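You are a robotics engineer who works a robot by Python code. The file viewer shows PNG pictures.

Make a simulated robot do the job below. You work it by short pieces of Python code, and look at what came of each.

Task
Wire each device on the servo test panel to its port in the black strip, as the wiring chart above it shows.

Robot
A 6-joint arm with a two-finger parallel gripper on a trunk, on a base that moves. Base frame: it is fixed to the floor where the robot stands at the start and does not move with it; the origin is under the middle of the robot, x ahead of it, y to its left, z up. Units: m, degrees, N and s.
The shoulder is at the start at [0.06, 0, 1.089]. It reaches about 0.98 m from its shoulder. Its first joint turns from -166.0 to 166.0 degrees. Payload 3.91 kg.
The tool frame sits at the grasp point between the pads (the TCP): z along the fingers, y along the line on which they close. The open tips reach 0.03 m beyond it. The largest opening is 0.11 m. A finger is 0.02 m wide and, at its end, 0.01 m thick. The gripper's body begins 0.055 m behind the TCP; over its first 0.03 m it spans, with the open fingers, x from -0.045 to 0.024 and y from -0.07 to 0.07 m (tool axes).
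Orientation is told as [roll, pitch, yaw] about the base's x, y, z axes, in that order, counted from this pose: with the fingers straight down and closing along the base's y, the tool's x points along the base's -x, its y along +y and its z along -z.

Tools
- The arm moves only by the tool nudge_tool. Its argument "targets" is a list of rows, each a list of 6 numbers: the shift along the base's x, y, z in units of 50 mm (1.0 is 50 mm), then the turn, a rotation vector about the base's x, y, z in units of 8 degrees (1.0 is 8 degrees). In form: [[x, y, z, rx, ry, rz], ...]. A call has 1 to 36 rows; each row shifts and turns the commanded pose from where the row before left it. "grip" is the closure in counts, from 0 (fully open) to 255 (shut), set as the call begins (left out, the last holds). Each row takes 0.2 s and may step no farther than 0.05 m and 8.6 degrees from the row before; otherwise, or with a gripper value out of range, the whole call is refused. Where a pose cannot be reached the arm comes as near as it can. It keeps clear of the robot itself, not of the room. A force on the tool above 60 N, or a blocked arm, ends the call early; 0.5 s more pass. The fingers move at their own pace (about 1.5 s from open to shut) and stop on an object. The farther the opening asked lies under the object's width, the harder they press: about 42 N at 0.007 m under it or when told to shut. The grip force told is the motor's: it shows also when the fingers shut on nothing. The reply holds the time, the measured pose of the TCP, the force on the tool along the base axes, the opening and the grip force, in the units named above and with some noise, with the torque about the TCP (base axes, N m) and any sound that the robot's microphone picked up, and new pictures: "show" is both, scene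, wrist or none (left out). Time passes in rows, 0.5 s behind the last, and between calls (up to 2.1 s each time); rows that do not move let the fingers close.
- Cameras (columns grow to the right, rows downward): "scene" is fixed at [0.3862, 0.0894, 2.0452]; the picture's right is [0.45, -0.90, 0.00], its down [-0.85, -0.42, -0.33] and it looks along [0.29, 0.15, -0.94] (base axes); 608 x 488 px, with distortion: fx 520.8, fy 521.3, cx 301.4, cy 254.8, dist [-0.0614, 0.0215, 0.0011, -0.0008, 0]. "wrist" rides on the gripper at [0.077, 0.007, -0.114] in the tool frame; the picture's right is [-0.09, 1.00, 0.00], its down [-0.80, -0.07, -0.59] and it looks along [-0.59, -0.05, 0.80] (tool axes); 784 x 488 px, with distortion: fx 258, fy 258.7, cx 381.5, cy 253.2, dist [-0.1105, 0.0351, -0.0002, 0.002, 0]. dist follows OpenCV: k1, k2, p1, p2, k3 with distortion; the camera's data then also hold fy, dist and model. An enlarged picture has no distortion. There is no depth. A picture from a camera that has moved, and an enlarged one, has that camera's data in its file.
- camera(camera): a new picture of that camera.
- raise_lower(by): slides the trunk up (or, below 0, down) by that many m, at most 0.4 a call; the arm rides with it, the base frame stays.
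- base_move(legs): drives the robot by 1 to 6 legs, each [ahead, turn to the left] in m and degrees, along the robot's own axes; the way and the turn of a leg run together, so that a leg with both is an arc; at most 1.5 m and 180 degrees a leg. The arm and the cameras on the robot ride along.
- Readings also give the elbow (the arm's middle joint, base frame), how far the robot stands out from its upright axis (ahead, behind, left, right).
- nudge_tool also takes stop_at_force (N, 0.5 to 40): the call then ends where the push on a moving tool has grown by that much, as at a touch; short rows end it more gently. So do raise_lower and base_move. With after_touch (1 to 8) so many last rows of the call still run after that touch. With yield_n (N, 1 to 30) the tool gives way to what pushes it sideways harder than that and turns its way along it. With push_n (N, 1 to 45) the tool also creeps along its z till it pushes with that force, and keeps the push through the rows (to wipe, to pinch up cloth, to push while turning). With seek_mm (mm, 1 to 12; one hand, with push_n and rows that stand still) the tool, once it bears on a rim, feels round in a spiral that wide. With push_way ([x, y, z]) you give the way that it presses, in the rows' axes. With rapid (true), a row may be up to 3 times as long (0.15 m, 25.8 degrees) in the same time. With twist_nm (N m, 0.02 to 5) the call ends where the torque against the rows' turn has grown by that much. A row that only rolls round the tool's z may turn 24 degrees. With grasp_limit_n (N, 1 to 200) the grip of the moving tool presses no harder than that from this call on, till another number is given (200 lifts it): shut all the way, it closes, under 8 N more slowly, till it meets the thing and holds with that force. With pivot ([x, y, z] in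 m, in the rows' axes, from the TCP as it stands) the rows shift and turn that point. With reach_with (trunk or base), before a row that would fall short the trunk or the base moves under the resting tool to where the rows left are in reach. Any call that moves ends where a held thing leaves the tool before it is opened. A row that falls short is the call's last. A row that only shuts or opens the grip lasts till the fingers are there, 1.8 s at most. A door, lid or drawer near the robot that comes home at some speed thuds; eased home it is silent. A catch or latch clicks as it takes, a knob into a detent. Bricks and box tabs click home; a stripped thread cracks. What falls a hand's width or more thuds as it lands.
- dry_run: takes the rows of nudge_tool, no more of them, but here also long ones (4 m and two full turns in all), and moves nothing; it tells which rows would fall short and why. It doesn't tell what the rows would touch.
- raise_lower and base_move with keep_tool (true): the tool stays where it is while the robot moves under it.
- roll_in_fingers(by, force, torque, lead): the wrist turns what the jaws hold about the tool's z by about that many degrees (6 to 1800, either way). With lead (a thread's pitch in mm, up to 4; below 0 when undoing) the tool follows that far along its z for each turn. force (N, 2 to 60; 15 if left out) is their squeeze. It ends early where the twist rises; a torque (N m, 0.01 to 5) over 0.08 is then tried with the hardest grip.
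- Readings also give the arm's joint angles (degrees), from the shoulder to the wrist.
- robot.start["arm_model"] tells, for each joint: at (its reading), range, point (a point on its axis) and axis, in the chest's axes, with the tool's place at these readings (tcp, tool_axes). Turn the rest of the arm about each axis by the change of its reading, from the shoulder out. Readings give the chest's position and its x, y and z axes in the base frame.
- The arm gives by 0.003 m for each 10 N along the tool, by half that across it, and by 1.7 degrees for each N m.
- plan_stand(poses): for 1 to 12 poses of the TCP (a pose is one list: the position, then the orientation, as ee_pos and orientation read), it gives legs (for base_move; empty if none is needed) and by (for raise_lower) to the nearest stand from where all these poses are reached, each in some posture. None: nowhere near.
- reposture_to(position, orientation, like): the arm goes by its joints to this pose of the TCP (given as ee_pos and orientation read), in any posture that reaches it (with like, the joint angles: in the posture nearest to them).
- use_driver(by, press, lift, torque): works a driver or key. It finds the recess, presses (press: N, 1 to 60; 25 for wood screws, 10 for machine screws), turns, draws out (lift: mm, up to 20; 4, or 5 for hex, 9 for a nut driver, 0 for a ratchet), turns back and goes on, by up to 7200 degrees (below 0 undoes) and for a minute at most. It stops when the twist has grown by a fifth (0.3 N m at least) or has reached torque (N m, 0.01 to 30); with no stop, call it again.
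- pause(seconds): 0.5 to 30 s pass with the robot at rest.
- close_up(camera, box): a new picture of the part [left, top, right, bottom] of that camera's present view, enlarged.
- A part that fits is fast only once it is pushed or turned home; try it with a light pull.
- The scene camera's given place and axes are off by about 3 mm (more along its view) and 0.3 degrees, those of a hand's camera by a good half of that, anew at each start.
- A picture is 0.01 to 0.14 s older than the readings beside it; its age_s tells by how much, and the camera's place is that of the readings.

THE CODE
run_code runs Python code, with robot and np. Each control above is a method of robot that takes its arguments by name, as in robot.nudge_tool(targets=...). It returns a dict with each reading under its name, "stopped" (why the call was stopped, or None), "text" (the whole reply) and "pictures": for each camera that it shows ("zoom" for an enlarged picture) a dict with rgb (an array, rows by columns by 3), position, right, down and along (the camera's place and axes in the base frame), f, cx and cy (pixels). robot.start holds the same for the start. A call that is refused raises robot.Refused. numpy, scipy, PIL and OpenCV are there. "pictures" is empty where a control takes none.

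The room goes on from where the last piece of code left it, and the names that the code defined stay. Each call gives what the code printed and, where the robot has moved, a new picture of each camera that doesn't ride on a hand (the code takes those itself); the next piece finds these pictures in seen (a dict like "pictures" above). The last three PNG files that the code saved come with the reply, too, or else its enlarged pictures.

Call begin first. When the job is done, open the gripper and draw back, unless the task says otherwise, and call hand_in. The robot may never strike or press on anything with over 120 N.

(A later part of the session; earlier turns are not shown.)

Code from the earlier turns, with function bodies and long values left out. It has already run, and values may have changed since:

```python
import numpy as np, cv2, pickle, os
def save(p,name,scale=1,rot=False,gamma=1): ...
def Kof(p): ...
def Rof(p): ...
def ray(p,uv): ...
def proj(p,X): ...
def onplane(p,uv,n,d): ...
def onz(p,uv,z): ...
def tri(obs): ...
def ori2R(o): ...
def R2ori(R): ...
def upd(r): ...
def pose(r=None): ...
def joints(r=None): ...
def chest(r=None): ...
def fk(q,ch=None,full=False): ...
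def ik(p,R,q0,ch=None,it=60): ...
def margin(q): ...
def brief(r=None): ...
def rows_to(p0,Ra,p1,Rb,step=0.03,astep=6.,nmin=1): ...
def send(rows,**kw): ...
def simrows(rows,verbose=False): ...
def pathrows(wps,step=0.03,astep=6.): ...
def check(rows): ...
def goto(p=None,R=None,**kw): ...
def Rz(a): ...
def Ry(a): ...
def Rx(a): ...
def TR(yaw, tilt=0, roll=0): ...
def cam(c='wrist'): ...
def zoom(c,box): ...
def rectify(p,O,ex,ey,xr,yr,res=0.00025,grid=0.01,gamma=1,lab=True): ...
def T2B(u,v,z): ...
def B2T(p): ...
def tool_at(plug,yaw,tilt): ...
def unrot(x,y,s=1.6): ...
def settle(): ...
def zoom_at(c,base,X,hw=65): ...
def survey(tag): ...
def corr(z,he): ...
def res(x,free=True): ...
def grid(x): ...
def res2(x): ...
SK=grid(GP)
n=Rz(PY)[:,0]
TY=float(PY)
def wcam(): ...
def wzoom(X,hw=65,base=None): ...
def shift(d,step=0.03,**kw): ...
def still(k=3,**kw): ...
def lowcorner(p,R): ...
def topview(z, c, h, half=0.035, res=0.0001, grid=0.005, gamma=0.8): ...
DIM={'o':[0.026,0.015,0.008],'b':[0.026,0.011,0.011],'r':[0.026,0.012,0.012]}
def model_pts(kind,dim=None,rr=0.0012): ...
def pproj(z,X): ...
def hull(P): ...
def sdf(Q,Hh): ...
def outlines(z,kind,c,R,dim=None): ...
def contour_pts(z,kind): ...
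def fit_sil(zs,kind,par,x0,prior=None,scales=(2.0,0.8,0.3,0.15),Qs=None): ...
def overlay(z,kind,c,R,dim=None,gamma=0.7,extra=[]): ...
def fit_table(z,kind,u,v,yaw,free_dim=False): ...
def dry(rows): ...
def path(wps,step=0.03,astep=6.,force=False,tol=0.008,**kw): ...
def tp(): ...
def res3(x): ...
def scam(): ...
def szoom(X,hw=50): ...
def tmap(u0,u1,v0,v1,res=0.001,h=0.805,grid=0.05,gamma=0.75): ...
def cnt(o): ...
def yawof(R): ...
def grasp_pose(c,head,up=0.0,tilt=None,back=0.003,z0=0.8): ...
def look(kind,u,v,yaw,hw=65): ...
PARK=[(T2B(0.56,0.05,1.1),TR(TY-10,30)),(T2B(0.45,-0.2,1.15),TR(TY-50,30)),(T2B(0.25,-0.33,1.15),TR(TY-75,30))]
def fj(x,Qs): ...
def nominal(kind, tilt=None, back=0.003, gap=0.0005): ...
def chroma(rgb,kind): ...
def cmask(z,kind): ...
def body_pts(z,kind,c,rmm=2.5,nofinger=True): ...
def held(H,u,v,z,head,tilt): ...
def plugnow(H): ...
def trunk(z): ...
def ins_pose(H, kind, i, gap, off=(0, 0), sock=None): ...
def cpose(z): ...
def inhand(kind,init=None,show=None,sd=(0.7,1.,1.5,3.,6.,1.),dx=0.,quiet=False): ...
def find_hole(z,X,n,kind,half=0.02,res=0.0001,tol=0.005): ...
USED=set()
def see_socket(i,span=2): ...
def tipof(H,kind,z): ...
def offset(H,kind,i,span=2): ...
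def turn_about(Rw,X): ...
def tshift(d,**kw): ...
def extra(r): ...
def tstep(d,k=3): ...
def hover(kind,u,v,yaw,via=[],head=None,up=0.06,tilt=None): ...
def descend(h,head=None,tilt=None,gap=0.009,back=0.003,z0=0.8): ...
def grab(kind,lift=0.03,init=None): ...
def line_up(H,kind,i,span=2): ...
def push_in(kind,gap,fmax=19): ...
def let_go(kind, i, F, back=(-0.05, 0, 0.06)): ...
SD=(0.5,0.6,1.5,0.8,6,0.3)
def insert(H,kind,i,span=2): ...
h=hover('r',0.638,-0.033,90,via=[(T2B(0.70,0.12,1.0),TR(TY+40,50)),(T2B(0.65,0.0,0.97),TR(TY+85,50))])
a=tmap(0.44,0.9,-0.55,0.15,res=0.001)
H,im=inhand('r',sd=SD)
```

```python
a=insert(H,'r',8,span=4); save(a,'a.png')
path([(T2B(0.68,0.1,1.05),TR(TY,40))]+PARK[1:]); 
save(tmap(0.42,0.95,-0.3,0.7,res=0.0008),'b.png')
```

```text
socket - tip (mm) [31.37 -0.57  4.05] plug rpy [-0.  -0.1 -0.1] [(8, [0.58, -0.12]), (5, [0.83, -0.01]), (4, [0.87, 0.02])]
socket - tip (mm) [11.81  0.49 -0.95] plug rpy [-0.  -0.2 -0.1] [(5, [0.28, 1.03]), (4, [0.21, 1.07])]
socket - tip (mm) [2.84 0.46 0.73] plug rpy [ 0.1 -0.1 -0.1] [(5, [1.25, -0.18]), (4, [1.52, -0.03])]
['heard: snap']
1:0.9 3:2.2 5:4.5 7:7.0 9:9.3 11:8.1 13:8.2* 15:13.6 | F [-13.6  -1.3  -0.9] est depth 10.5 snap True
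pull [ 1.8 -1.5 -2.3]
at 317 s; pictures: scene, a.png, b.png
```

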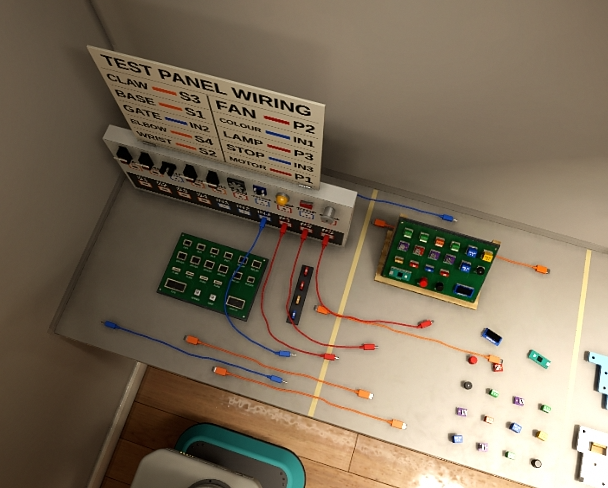

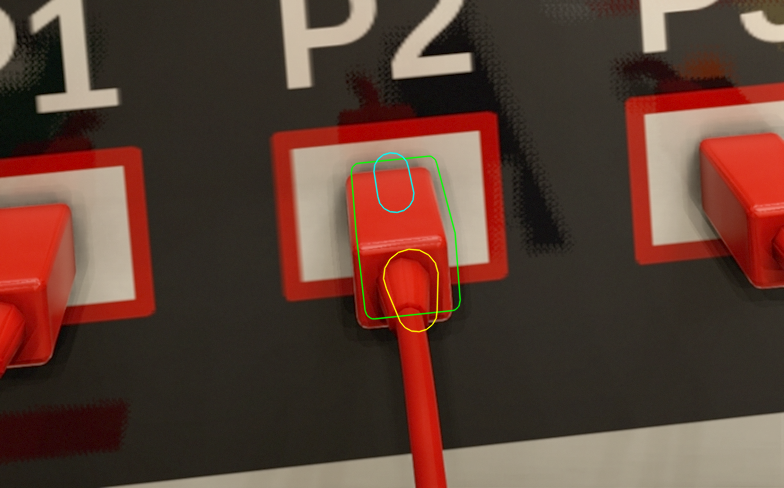

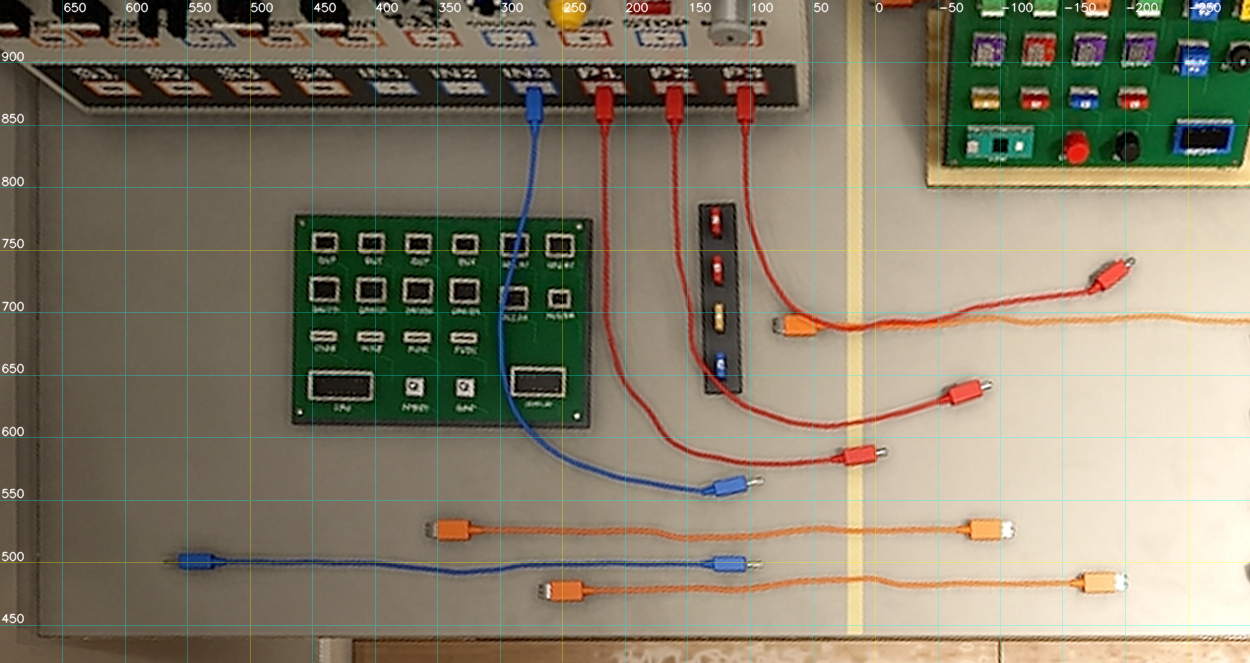

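```python
h=hover('b',0.500,0.540,90,via=[PARK[1],(T2B(0.6,0.1,1.1),TR(TY,40)),(T2B(0.56,0.45,1.0),TR(TY+70,50))]); brief()
descend(h); H,im=grab('b'); save(np.hstack([h['im'],im]),'a.png')
```

```text
plug [0.5002 0.5406 0.805 ] yaw 89.6 189 0.113
t 325.9 p [0.405, 0.5986, 0.8873] o [0.3, -50.0, 99.6] F [0.7, 0.0, 0.0] T [0.04, 0.0, -0.02] open 0.0276 0.0 q [-26.    1.9 114.6  58.2  54.5 -96.4] STOP: None
   | mean force: [-0.07, -0.22, -0.17]
touch at 0.7992 F [-0.35, -0.37, 0.53]
open 0.0105 F [-0.26, -0.03, 0.08]
in hand: d(mm) [0.52 0.1  0.9 ] rpy [-0.6  0.8 -0.1] inl 101/152 0.118 open 0.0105 42.4
at 335 s; pictures: scene, a.png
```

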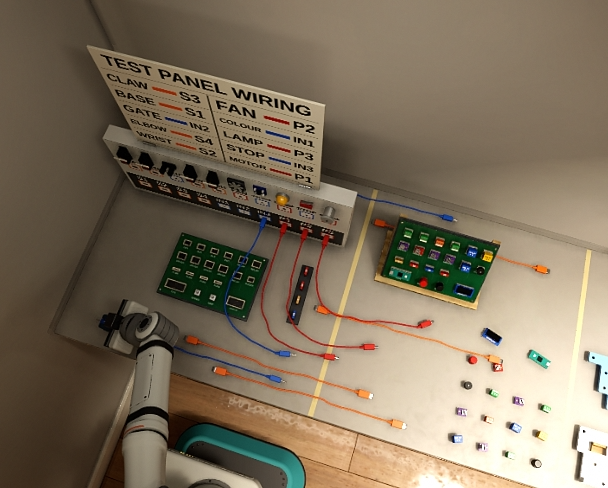

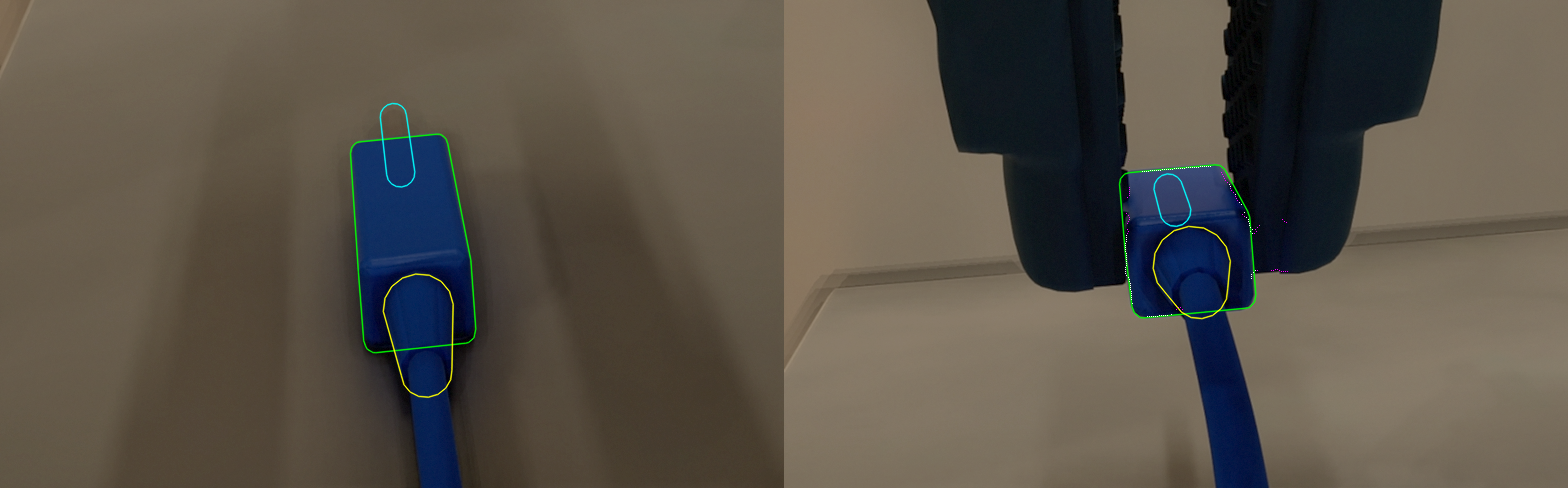

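```python
path([held(H,0.502,0.56,0.95,90,50),held(H,0.503,0.57,1.12,90,58)],step=0.012,astep=4)
trunk(0.85)
path([held(H,0.51,0.58,1.22,90,65),held(H,0.53,0.58,1.29,90,70),held(H,0.57,0.58,1.29,90,70)],step=0.01,astep=4)
robot.pause(seconds=3); a=zoom('scene',[30,220,230,380])
path([held(H,0.57,0.58,1.25,90,70)],step=0.01); robot.pause(seconds=0.5)
path([held(H,0.57,0.55,1.21,85,68),held(H,0.58,0.47,1.14,70,62)],step=0.012,astep=3)
b=zoom('scene',[30,220,230,380]); save(np.hstack([a['rgb'],b['rgb']]),'a.png',gamma=0.7)
```

```text
at 356 s; pictures: scene, a.png
```

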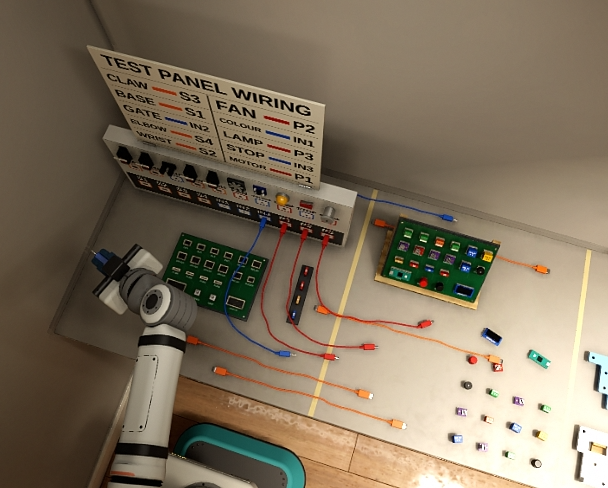

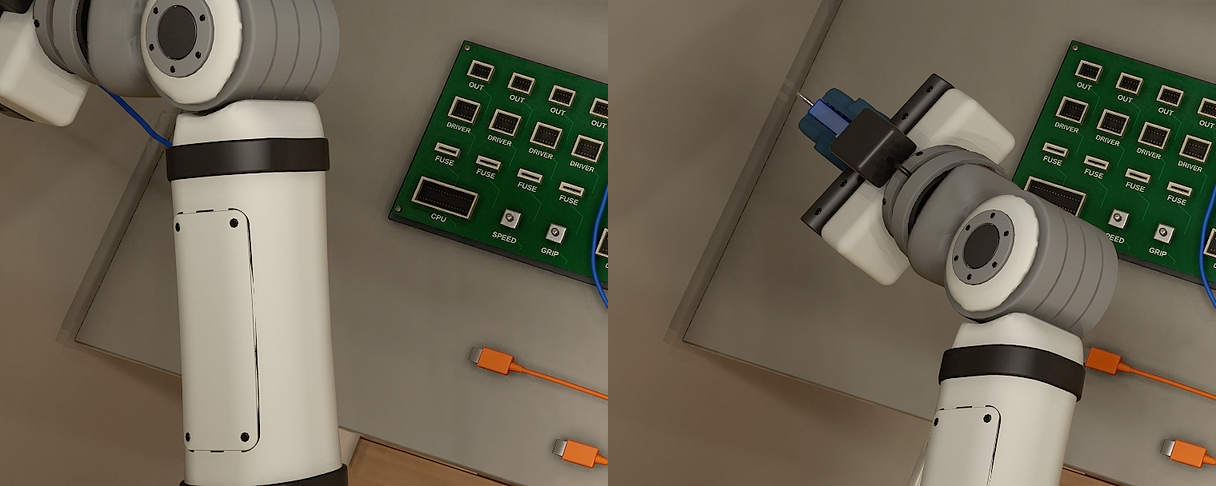

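```python
trunk(0.75)
path([held(H,0.66,0.38,1.04,35,55),held(H,0.76,0.325,0.93,5,50),ins_pose(H,'b',5,0.03,(0,-0.002))],step=0.015,astep=4)
H,im=inhand('b',sd=SD); save(im,'b.png'); save(tmap(0.42,0.9,0.0,0.7,res=0.0007),'a.png')
```

```text
in hand: d(mm) [0.37 0.15 0.84] rpy [-0.3  0.5 -0.2] inl 119/134 0.131 open 0.0105 41.9
at 364 s; pictures: scene, b.png, a.png
```

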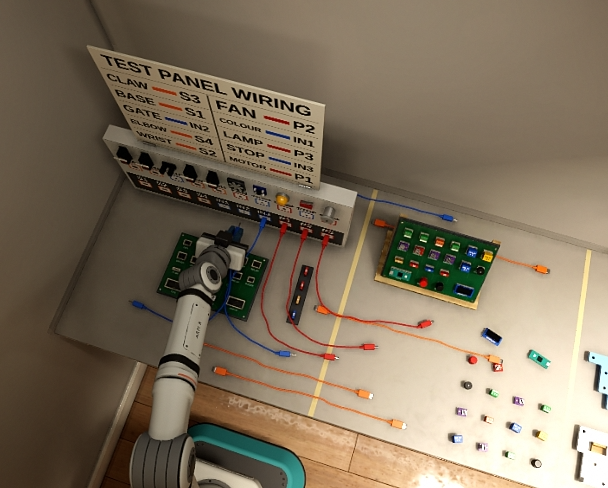

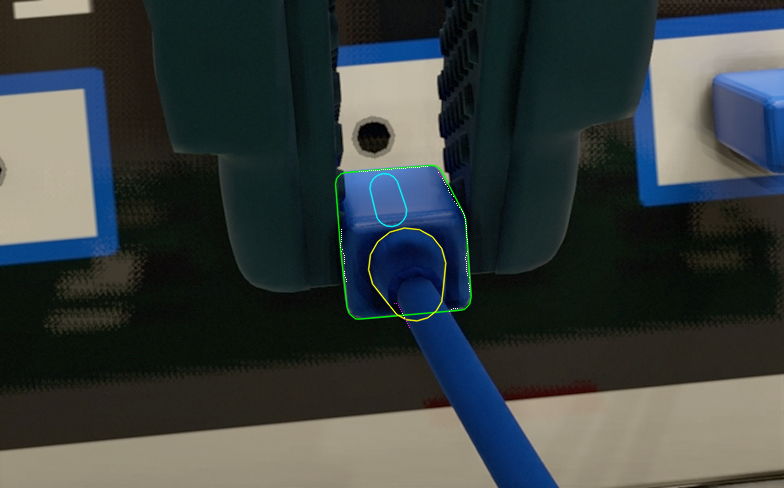

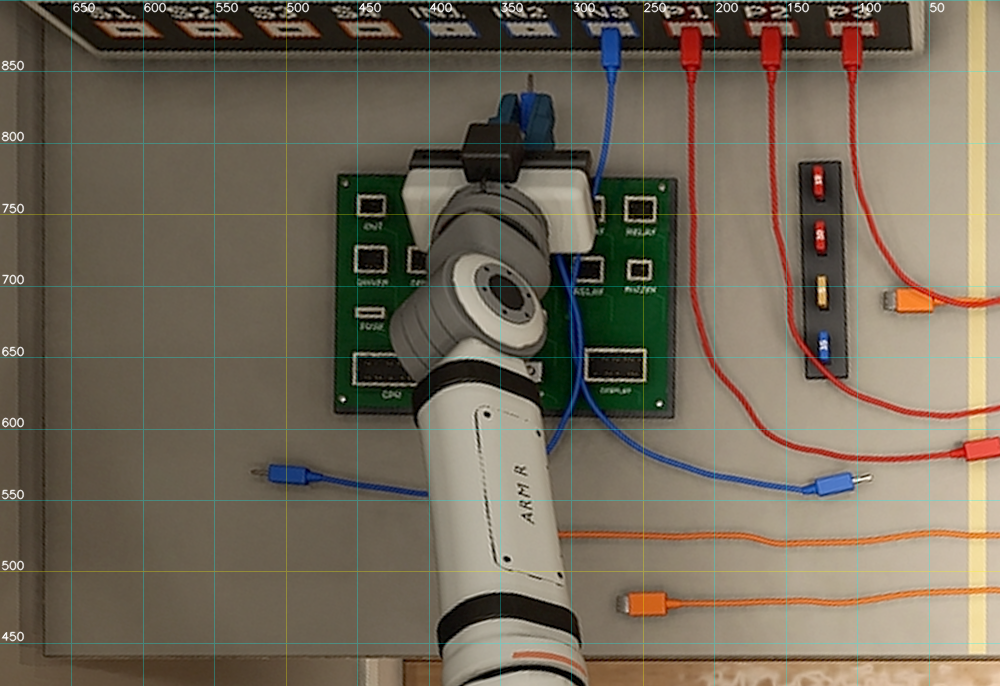

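```python
a=insert(H,'b',5,span=3); save(a,'a.png')
path([(T2B(0.68,0.2,1.05),TR(TY,40))]+PARK[1:]); 
save(tmap(0.42,0.95,-0.3,0.7,res=0.0008),'b.png')
```

```text
socket - tip (mm) [28.58 -0.4   1.75] plug rpy [ 0.2 -0.2 -0.3] [(5, [1.11, -0.77]), (4, [0.82, -0.79]), (3, [0.5, -0.81])]
socket - tip (mm) [12.1   0.24 -0.02] plug rpy [ 0.2 -0.   0. ] [(4, [1.13, 0.68]), (3, [1.1, 0.69]), (2, [1.1, 0.59])]
socket - tip (mm) [ 2.83 -0.22  0.35] plug rpy [0.2 0.  0. ] [(4, [2.07, -2.02]), (3, [2.35, -2.04]), (2, [2.85, -2.06])]
['heard: snap']
1:0.2 3:0.4 5:2.1 7:3.4 9:2.9 11:5.5 13:8.7 15:8.2 17:8.0* 19:10.6 21:17.6 | F [-17.6  -0.5  -3.2] est depth 15.1 snap True
pull [ 1.8  0.8 -1.9]
at 396 s; pictures: scene, a.png, b.png
```

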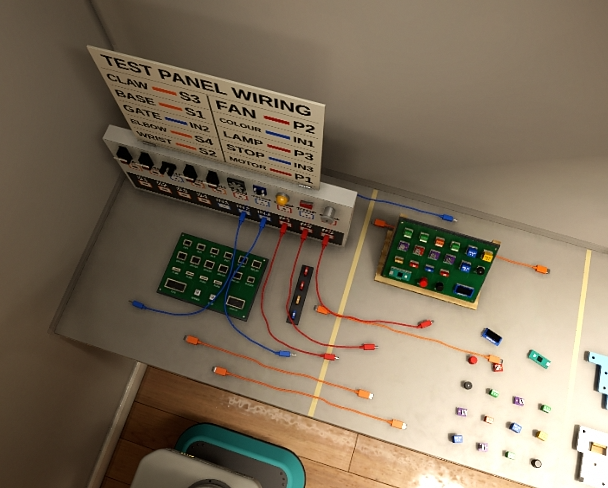

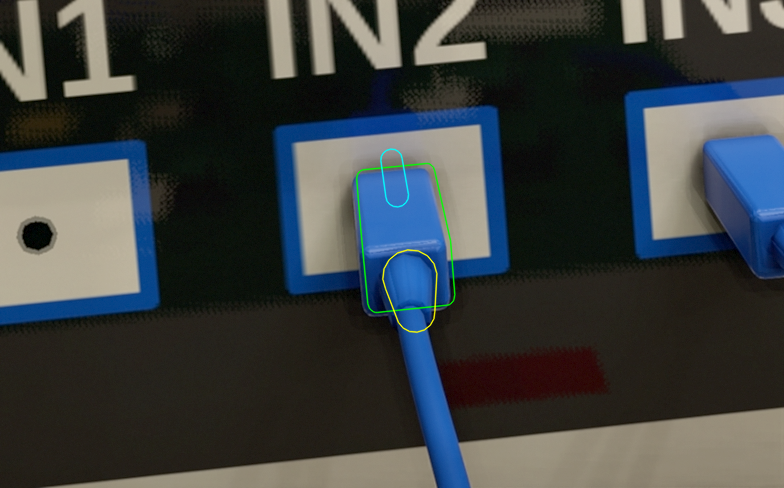

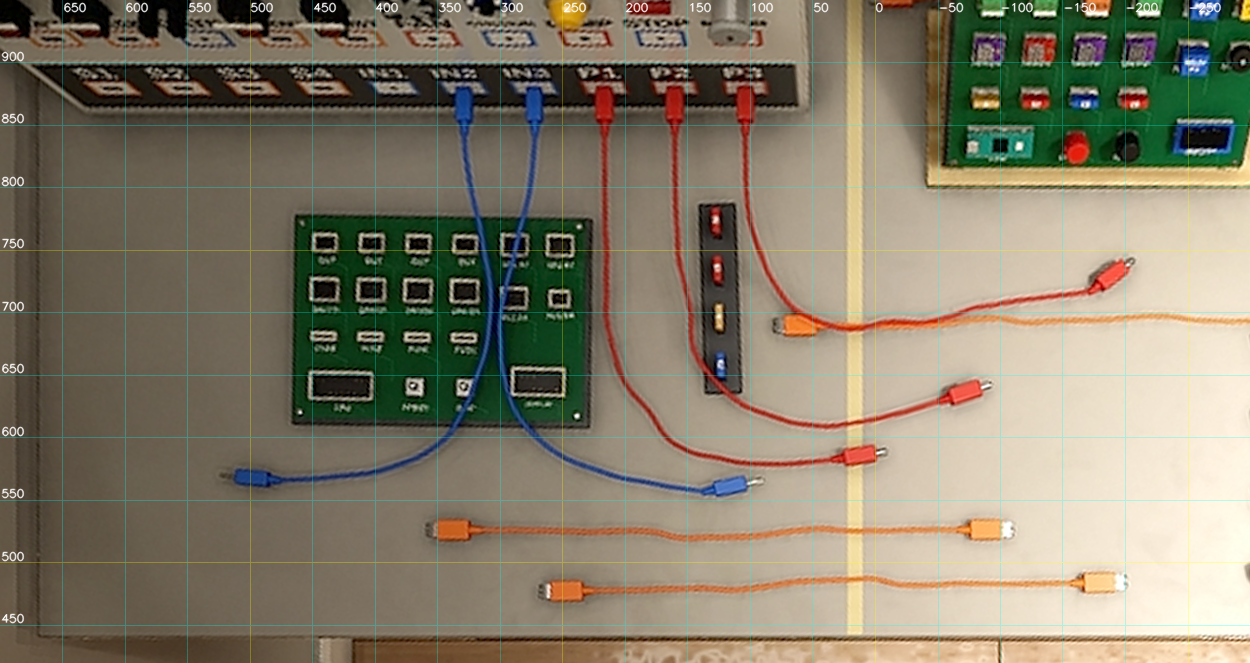

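```python
h=hover('r',0.637,-0.072,-76,via=[PARK[1],(T2B(0.62,-0.07,1.0),TR(TY-70,50))]); brief()
descend(h); H,im=grab('r'); save(np.hstack([h['im'],im]),'a.png')
```

```text
plug [ 0.6341 -0.0754  0.8059] yaw -71.9 163 0.105
t 401.2 p [0.6322, 0.0558, 0.8889] o [-0.7, -50.2, -65.5] F [-0.4, 0.5, -0.2] T [-0.01, -0.02, 0.02] open 0.0289 0.1 q [ 11.1  10.7 104.  -57.4  55.6  94.5] STOP: None
   | mean force: [0.14, -0.02, -0.36]
touch at 0.7996 F [0.66, 0.26, 1.14]
open 0.0117 F [0.19, -0.18, 0.27]
in hand: d(mm) [0.29 0.21 1.  ] rpy [ 0.1 -0.4 -0. ] inl 120/145 0.078 open 0.0117 41.8
at 410 s; pictures: scene, a.png
```

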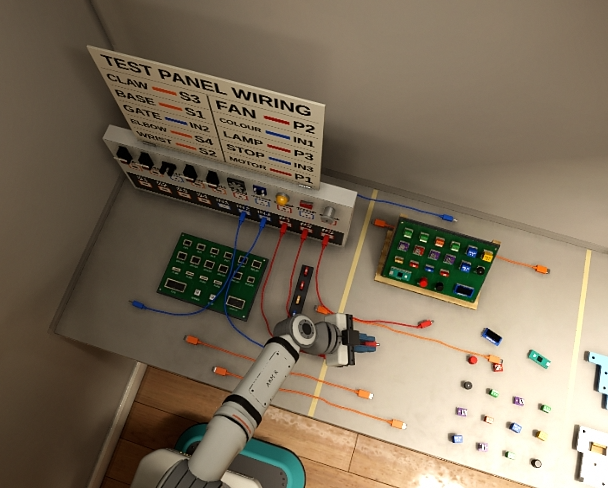

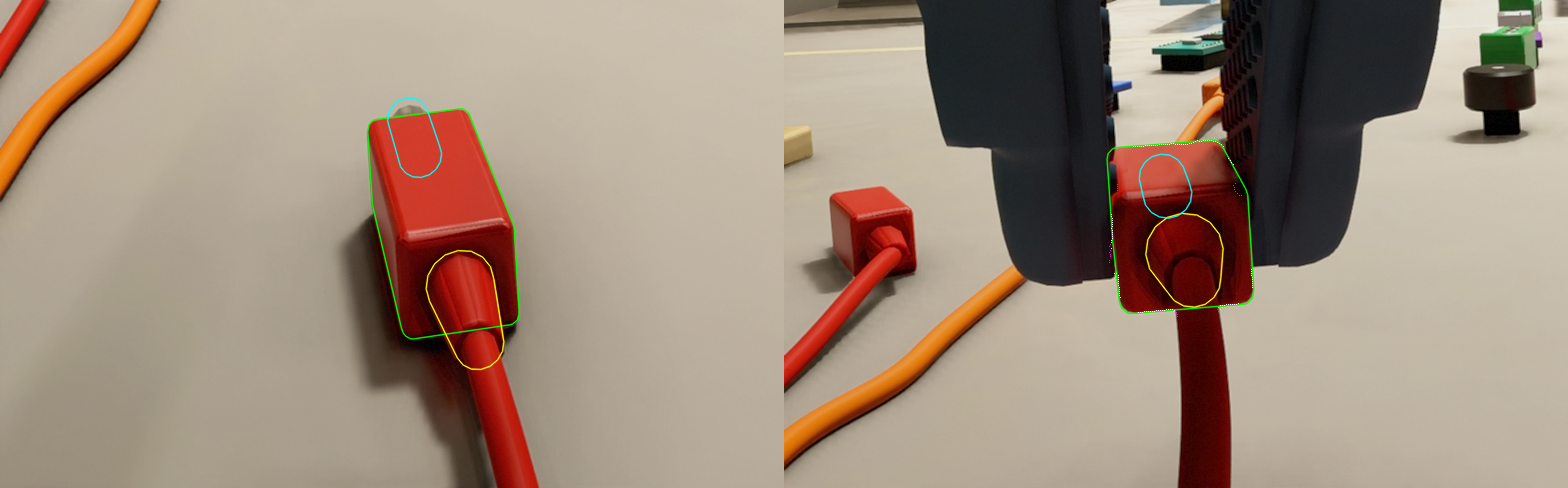

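```python
def fm(): 
    r=settle(); return B2T(np.array(r['mean force'])).round(1)
path([held(H,0.625,-0.02,0.89,-72,50),held(H,0.62,0.07,0.98,-65,50),held(H,0.66,0.15,1.07,-45,50)],step=0.012,astep=3); print(fm())
a=zoom('scene',[200,180,400,340])
path([held(H,0.73,0.22,1.12,-20,50),held(H,0.77,0.30,1.11,0,50)],step=0.012,astep=3); print(fm())
b=zoom('scene',[200,180,400,340]); save(np.hstack([a['rgb'],b['rgb']]),'a.png',gamma=0.8); save(wcam(),'b.png',1.3,rot=True)
```

```text
[-0.2 -0.6 -0.3]
[-0.3  0.1  0.1]
at 421 s; pictures: scene, a.png, b.png
```

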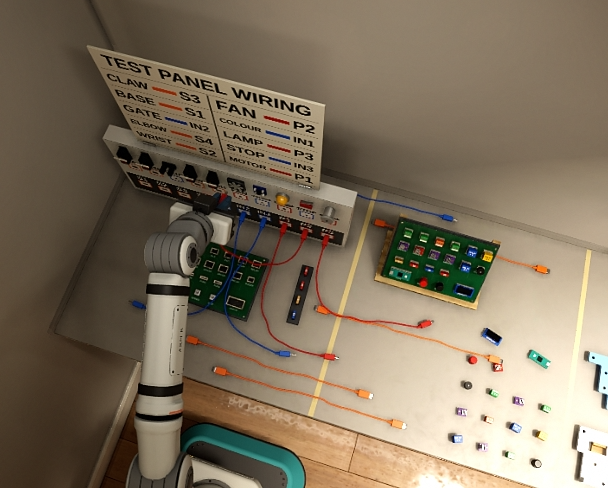

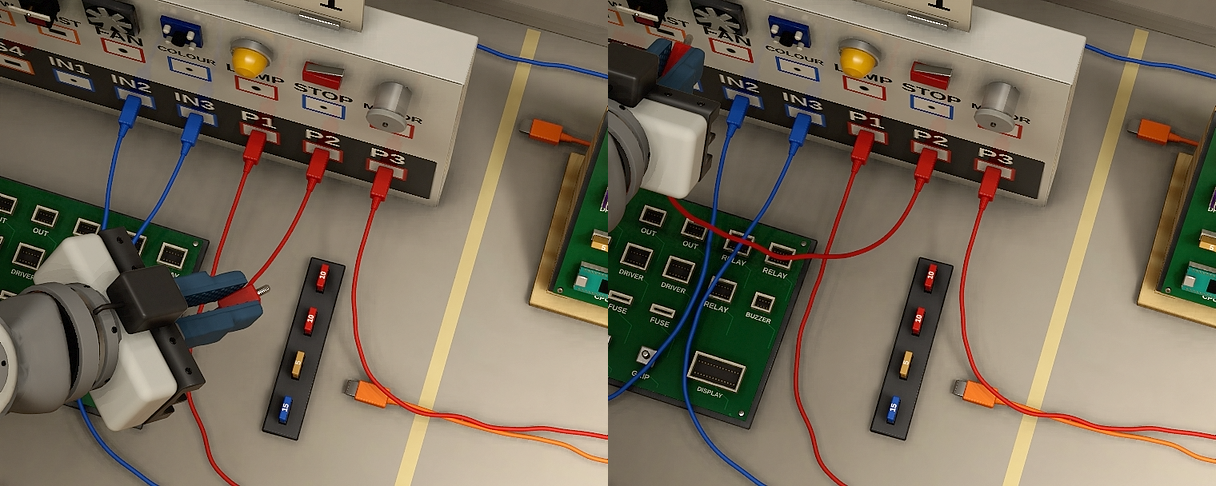

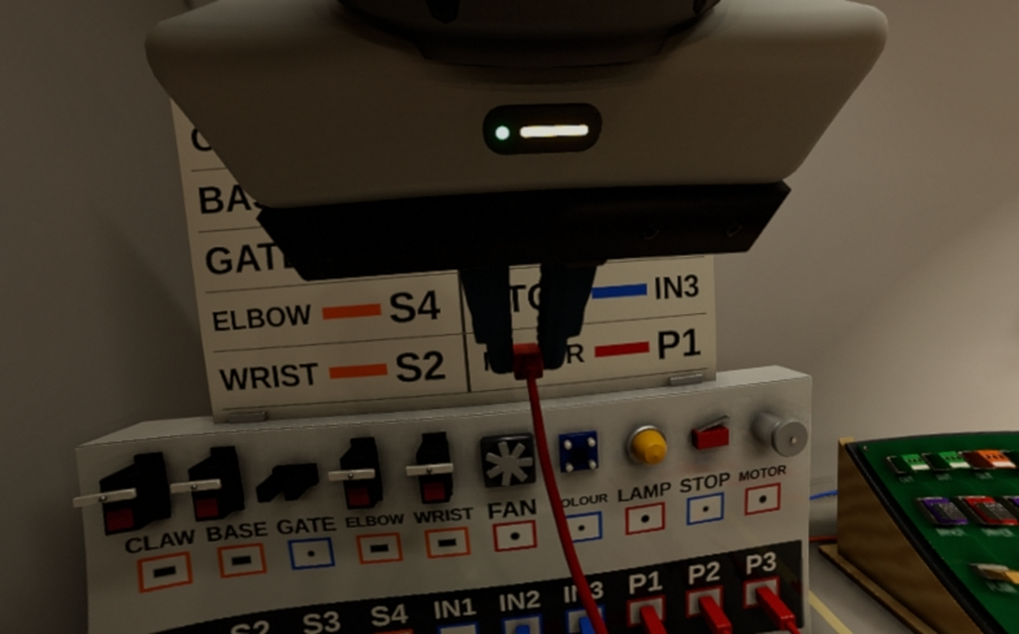

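```python
path([held(H,0.785,0.315,0.97,0,50),ins_pose(H,'r',15,0.03,(0,-0.002))],step=0.012,astep=3); print(fm())
H,im=inhand('r',sd=SD); save(im,'b.png'); save(zoom('scene',[190,160,390,320]),'a.png',1.4,gamma=0.8); save(wcam(),'c.png',1.3,rot=True)
```

```text
[-0.  -0.  -0.1]
in hand: d(mm) [0.21 0.19 1.03] rpy [-0.2 -0.7 -0.1] inl 122/159 0.073 open 0.0117 42.0
at 425 s; pictures: scene, b.png, a.png, c.png
```

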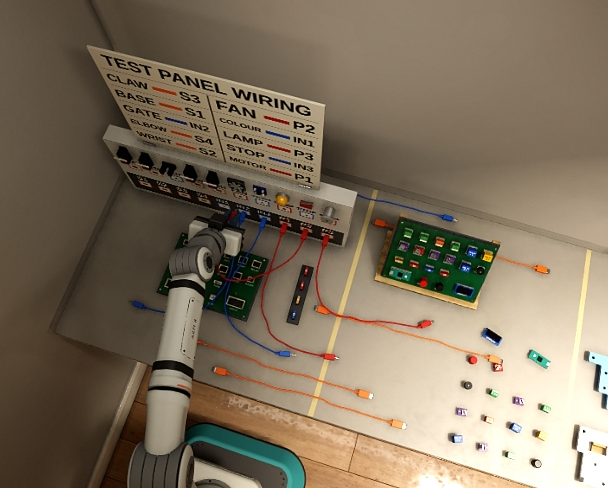

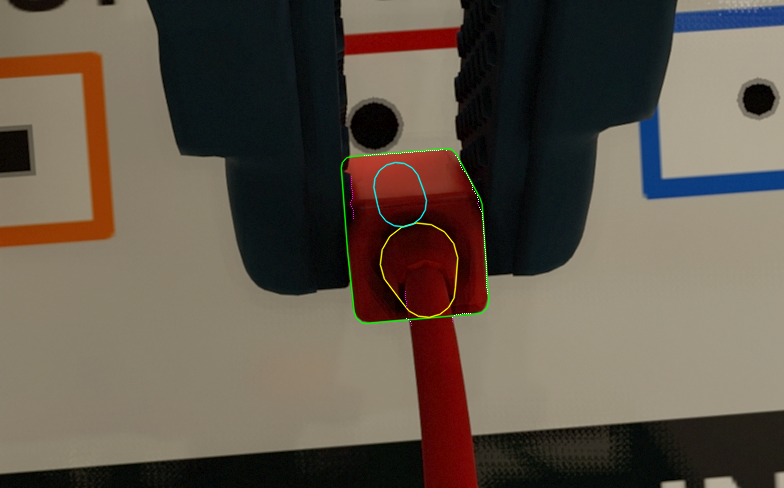

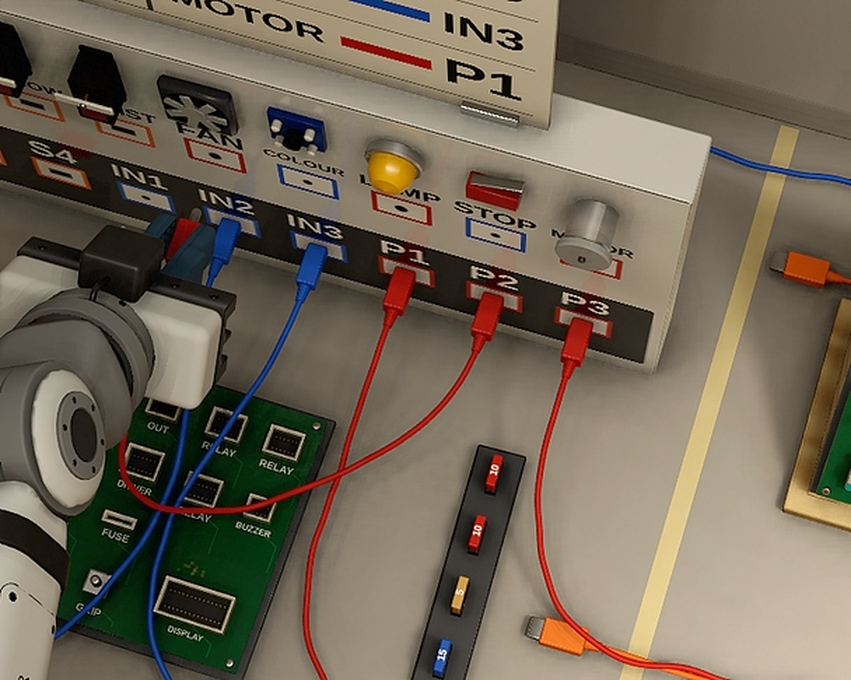

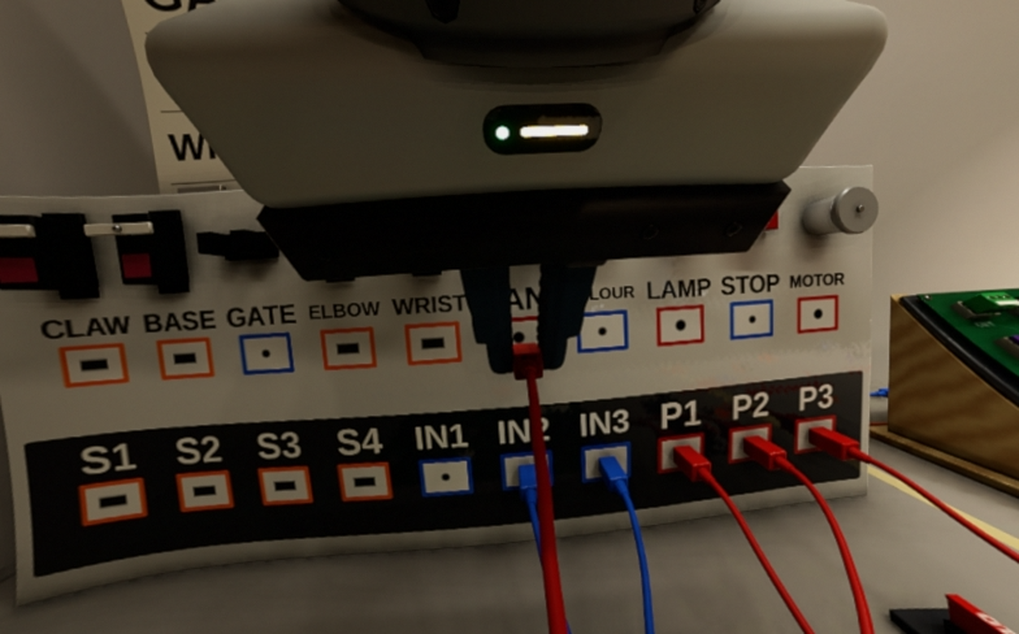

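```python
def let_go(kind,i,F,back=(-0.06,0,0.055)):
    for k in range(6):
        if F[0]>1.5: break
        F,ex=tstep([max(-0.005,(F[0]-2.2)/3.3*1e-3),0,0],2)
        if ex: print(ex)
    print('pull',F.round(1))
    F,ex=tstep([0.0015,0,0],2)
    still(1,grip=cnt(DIM[kind][1]+0.010)); still(2)
    tshift([-0.023,0,0.020],step=0.01); USED.add(i)
    tshift(np.array(back)-[-0.023,0,0.020],step=0.02); settle()
    z=wzoom(SK[i]-n*0.015,hw=65); pc=SK[i]-n*0.013
    return overlay(z,kind,pc,Rz(TY))
a=insert(H,'r',15,span=2)
h=hover('r',0.731,-0.188,-52,via=[(T2B(0.72,0.15,1.08),TR(TY-20,50)),(T2B(0.70,-0.15,1.0),TR(TY-50,50))]); brief()
save(np.hstack([a,h['im']]),'a.png'); save(zoom('scene',[190,160,390,320]),'b.png',1.4,gamma=0.8)
```

```text
socket - tip (mm) [31.28  1.17  2.02] plug rpy [-0.6 -0.1  0. ] [(15, [0.44, -0.89]), (14, [0.61, -0.87]), (16, [0.22, -0.88])]
socket - tip (mm) [12.46 -0.08  0.29] plug rpy [-0.1 -0.1  0. ] [(14, [-1.35, 0.44]), (16, [-1.07, 0.42]), (4, [-1.32, 0.63])]
socket - tip (mm) [ 2.46  0.06 -0.37] plug rpy [-0.2 -0.1  0. ] [(14, [-0.65, -0.56]), (16, [-0.42, -0.5]), (4, [-0.69, -0.3])]
['heard: snap']
1:-0.1 3:1.6 5:2.9 7:4.9 9:7.9 11:10.1 13:8.0* 15:11.8 17:16.7 | F [-16.7  -1.7  -2.1] est depth 11.4 snap True
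pull [2.6 0.7 0.9]
plug [ 0.7301 -0.194   0.8059] yaw -54.2 93 0.119
t 454.2 p [0.7354, -0.0484, 0.8856] o [0.4, -50.2, -42.3] F [-0.4, 0.6, 0.8] T [0.01, 0.01, 0.03] open 0.0288 0.0 q [ 26.4  20.6  90.1 -42.4  28.3  55.6] STOP: None
   | mean force: [-0.15, 0.05, -0.46]
at 454 s; pictures: scene, a.png, b.png
```

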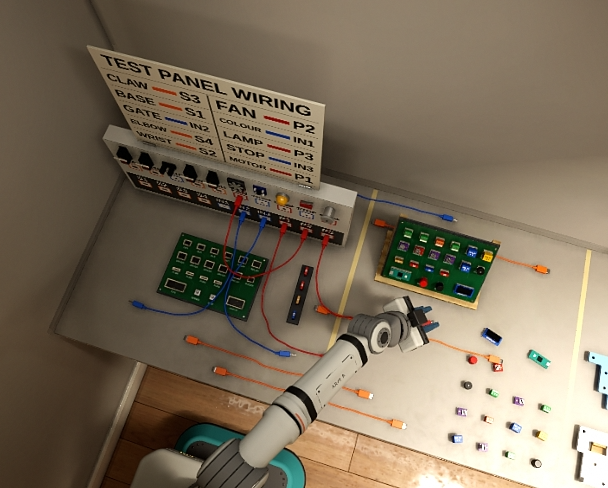

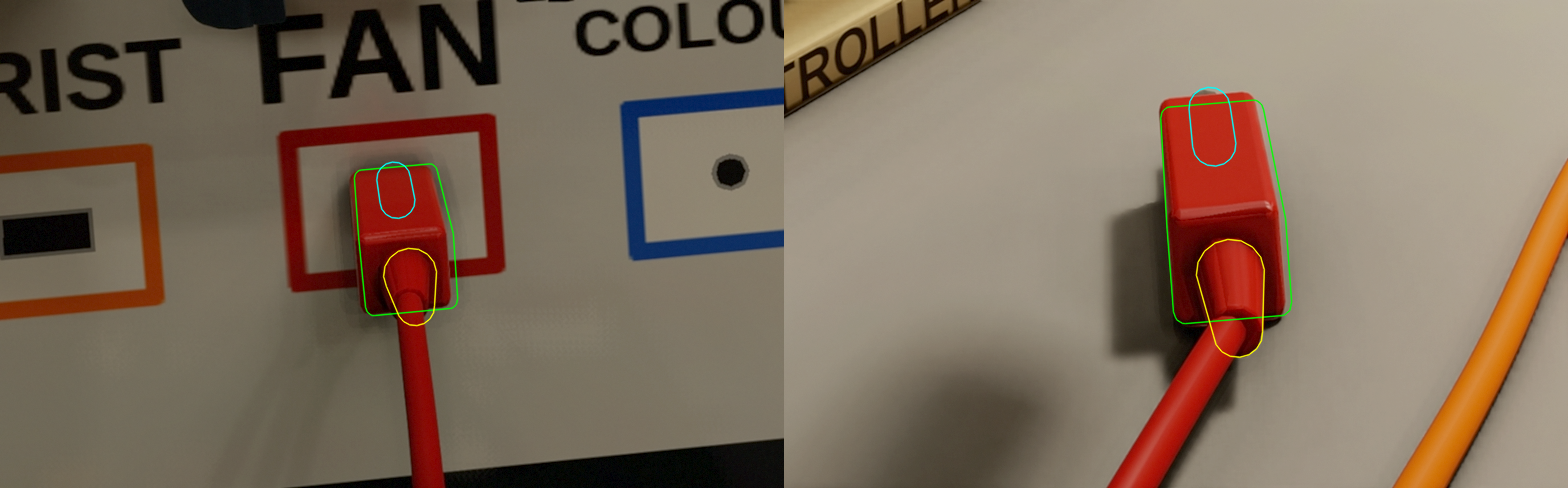

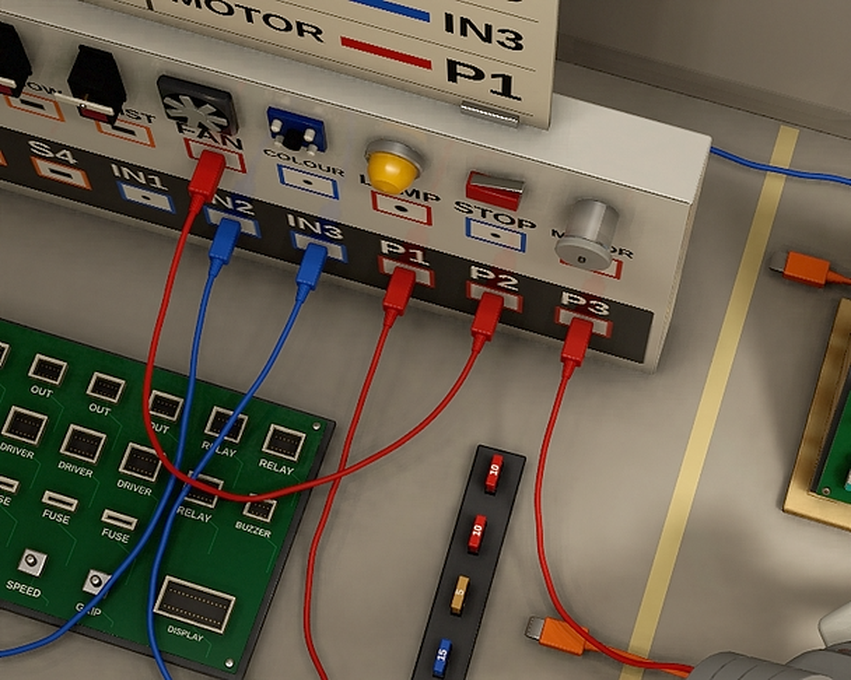

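```python
DR=[0.026,0.013,0.0118]; DRs=[0.026,0.0119,0.0129]
DIM['r']=DRs
h=hover('r',0.730,-0.194,-54)
descend(h); H,im=grab('r'); save(np.hstack([h['im'],im]),'a.png')
```

```text
plug [ 0.7306 -0.192   0.8064] yaw -53.5 217 0.152
touch at 0.8016 F [-0.27, 0.1, 0.81]
open 0.0106 F [-0.06, -0.14, -0.06]
in hand: d(mm) [-0.04  0.07  0.73] rpy [ 0.  -1.2 -0. ] inl 74/85 0.059 open 0.0106 42.2
at 464 s; pictures: scene, a.png
```

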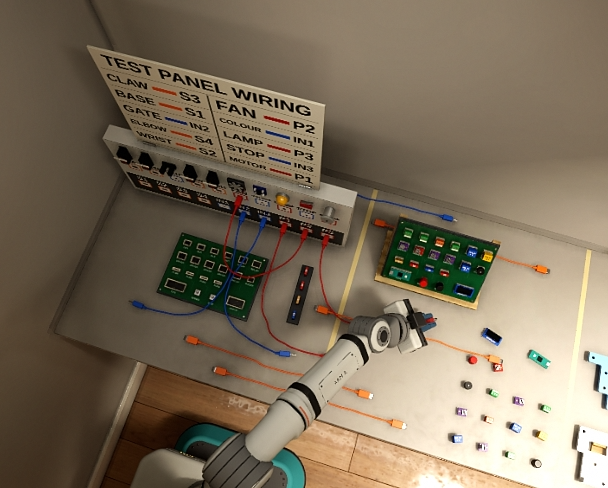

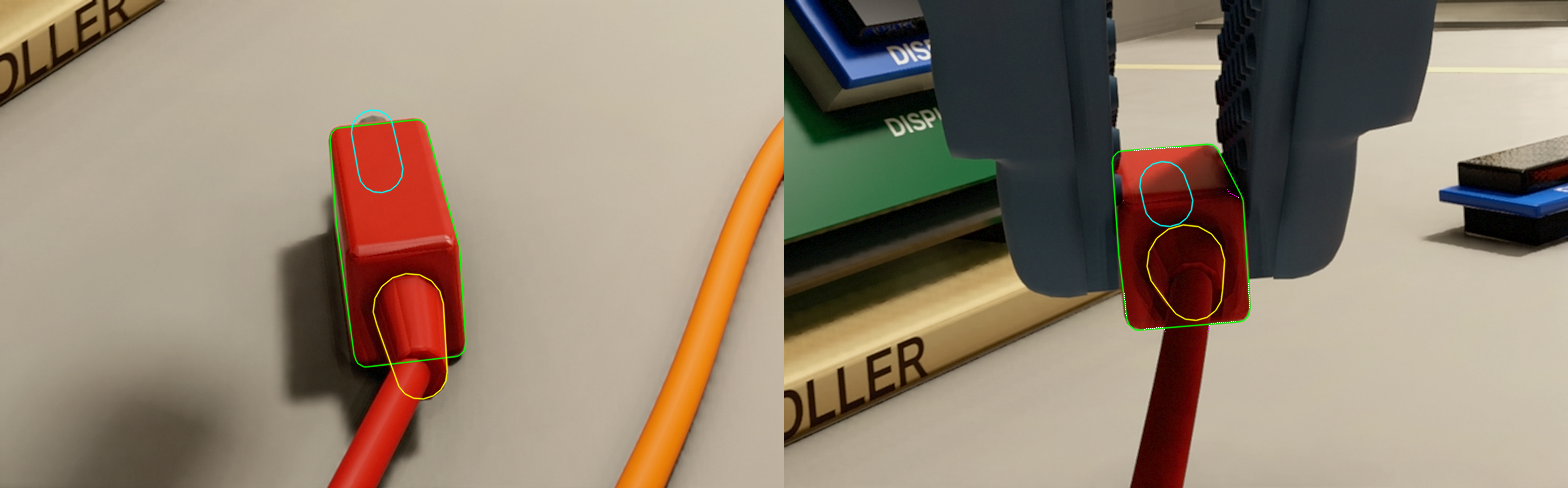

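```python
path([held(H,0.73,-0.16,0.93,-52,50),held(H,0.72,-0.07,1.05,-40,50),held(H,0.73,0.05,1.13,-20,50),held(H,0.775,0.2,1.13,0,50)],step=0.012,astep=3); print(fm())
a=zoom('scene',[200,180,400,340])
path([held(H,0.79,0.207,0.97,0,50),ins_pose(H,'r',17,0.03,(0,-0.002))],step=0.012,astep=3); print(fm())
H,im=inhand('r',sd=SD); save(im,'b.png'); b=zoom('scene',[200,180,400,340]); save(np.hstack([a['rgb'],b['rgb']]),'a.png',gamma=0.8)
```

```text
[-0.2  0.1 -0.2]
[ 0.3  0.  -0. ]
in hand: d(mm) [-0.04 -0.05 -1.72] rpy [ 0.3 11.3  0.2] inl 122/138 0.087 open 0.0106 41.9
at 480 s; pictures: scene, b.png, a.png
```

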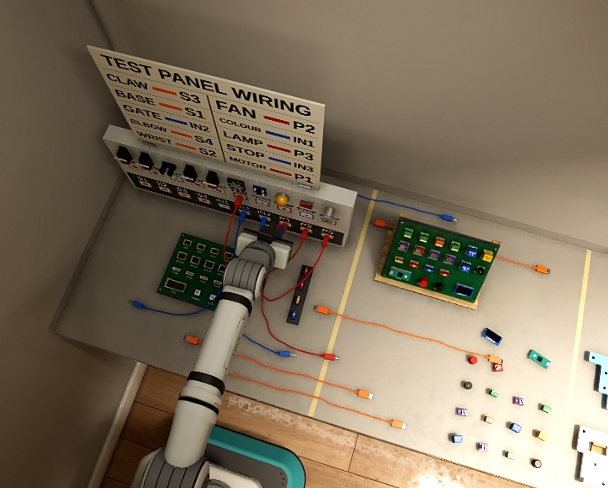

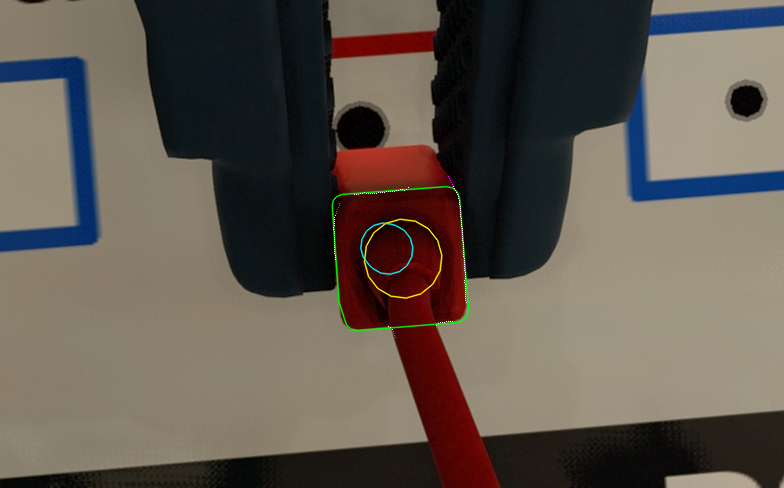

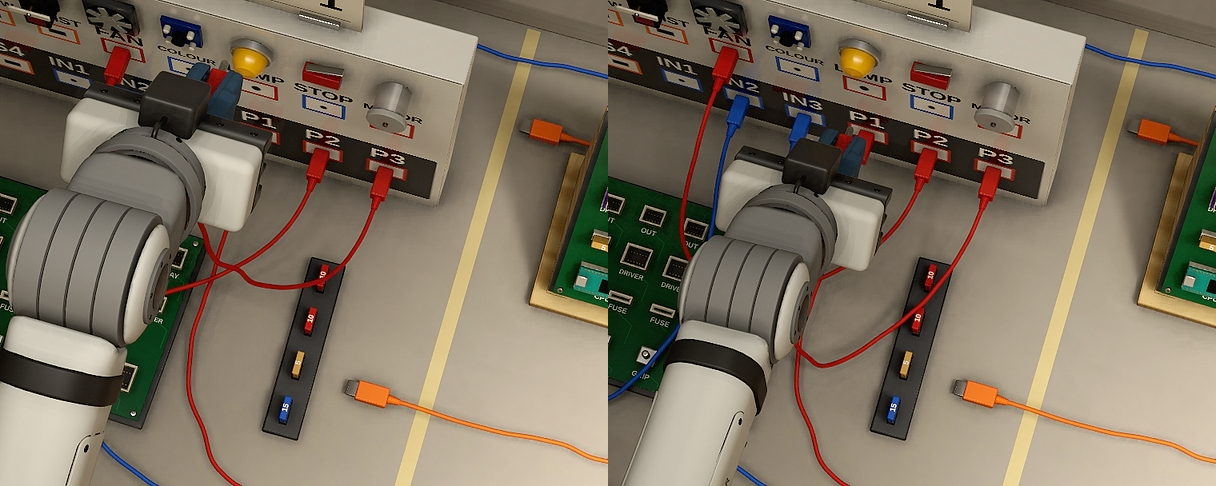

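```python
def chroma(rgb,kind):
    a=cv2.GaussianBlur(np.asarray(rgb).astype('float32'),(0,0),0.8);R,G,B=a[...,0],a[...,1],a[...,2]
    if kind=='b': return (B-R+0.1*G)*((B-G)>0.27*B)*(B-R>0.38*B)
    c=R-G-0.12*R
    if kind=='o': return c*(G-B>0.08*R)*(R-B>0.5*R)
    return c*(G-B<0.2*R)*(R-G>0.27*R)
H,im=inhand('r',sd=SD); save(im,'b.png')
```

```text
in hand: d(mm) [ 0.01 -0.03  0.7 ] rpy [ 0.3 -1.6  0.1] inl 148/173 0.073 open 0.0106 41.9
at 480 s; pictures: scene, b.png
```

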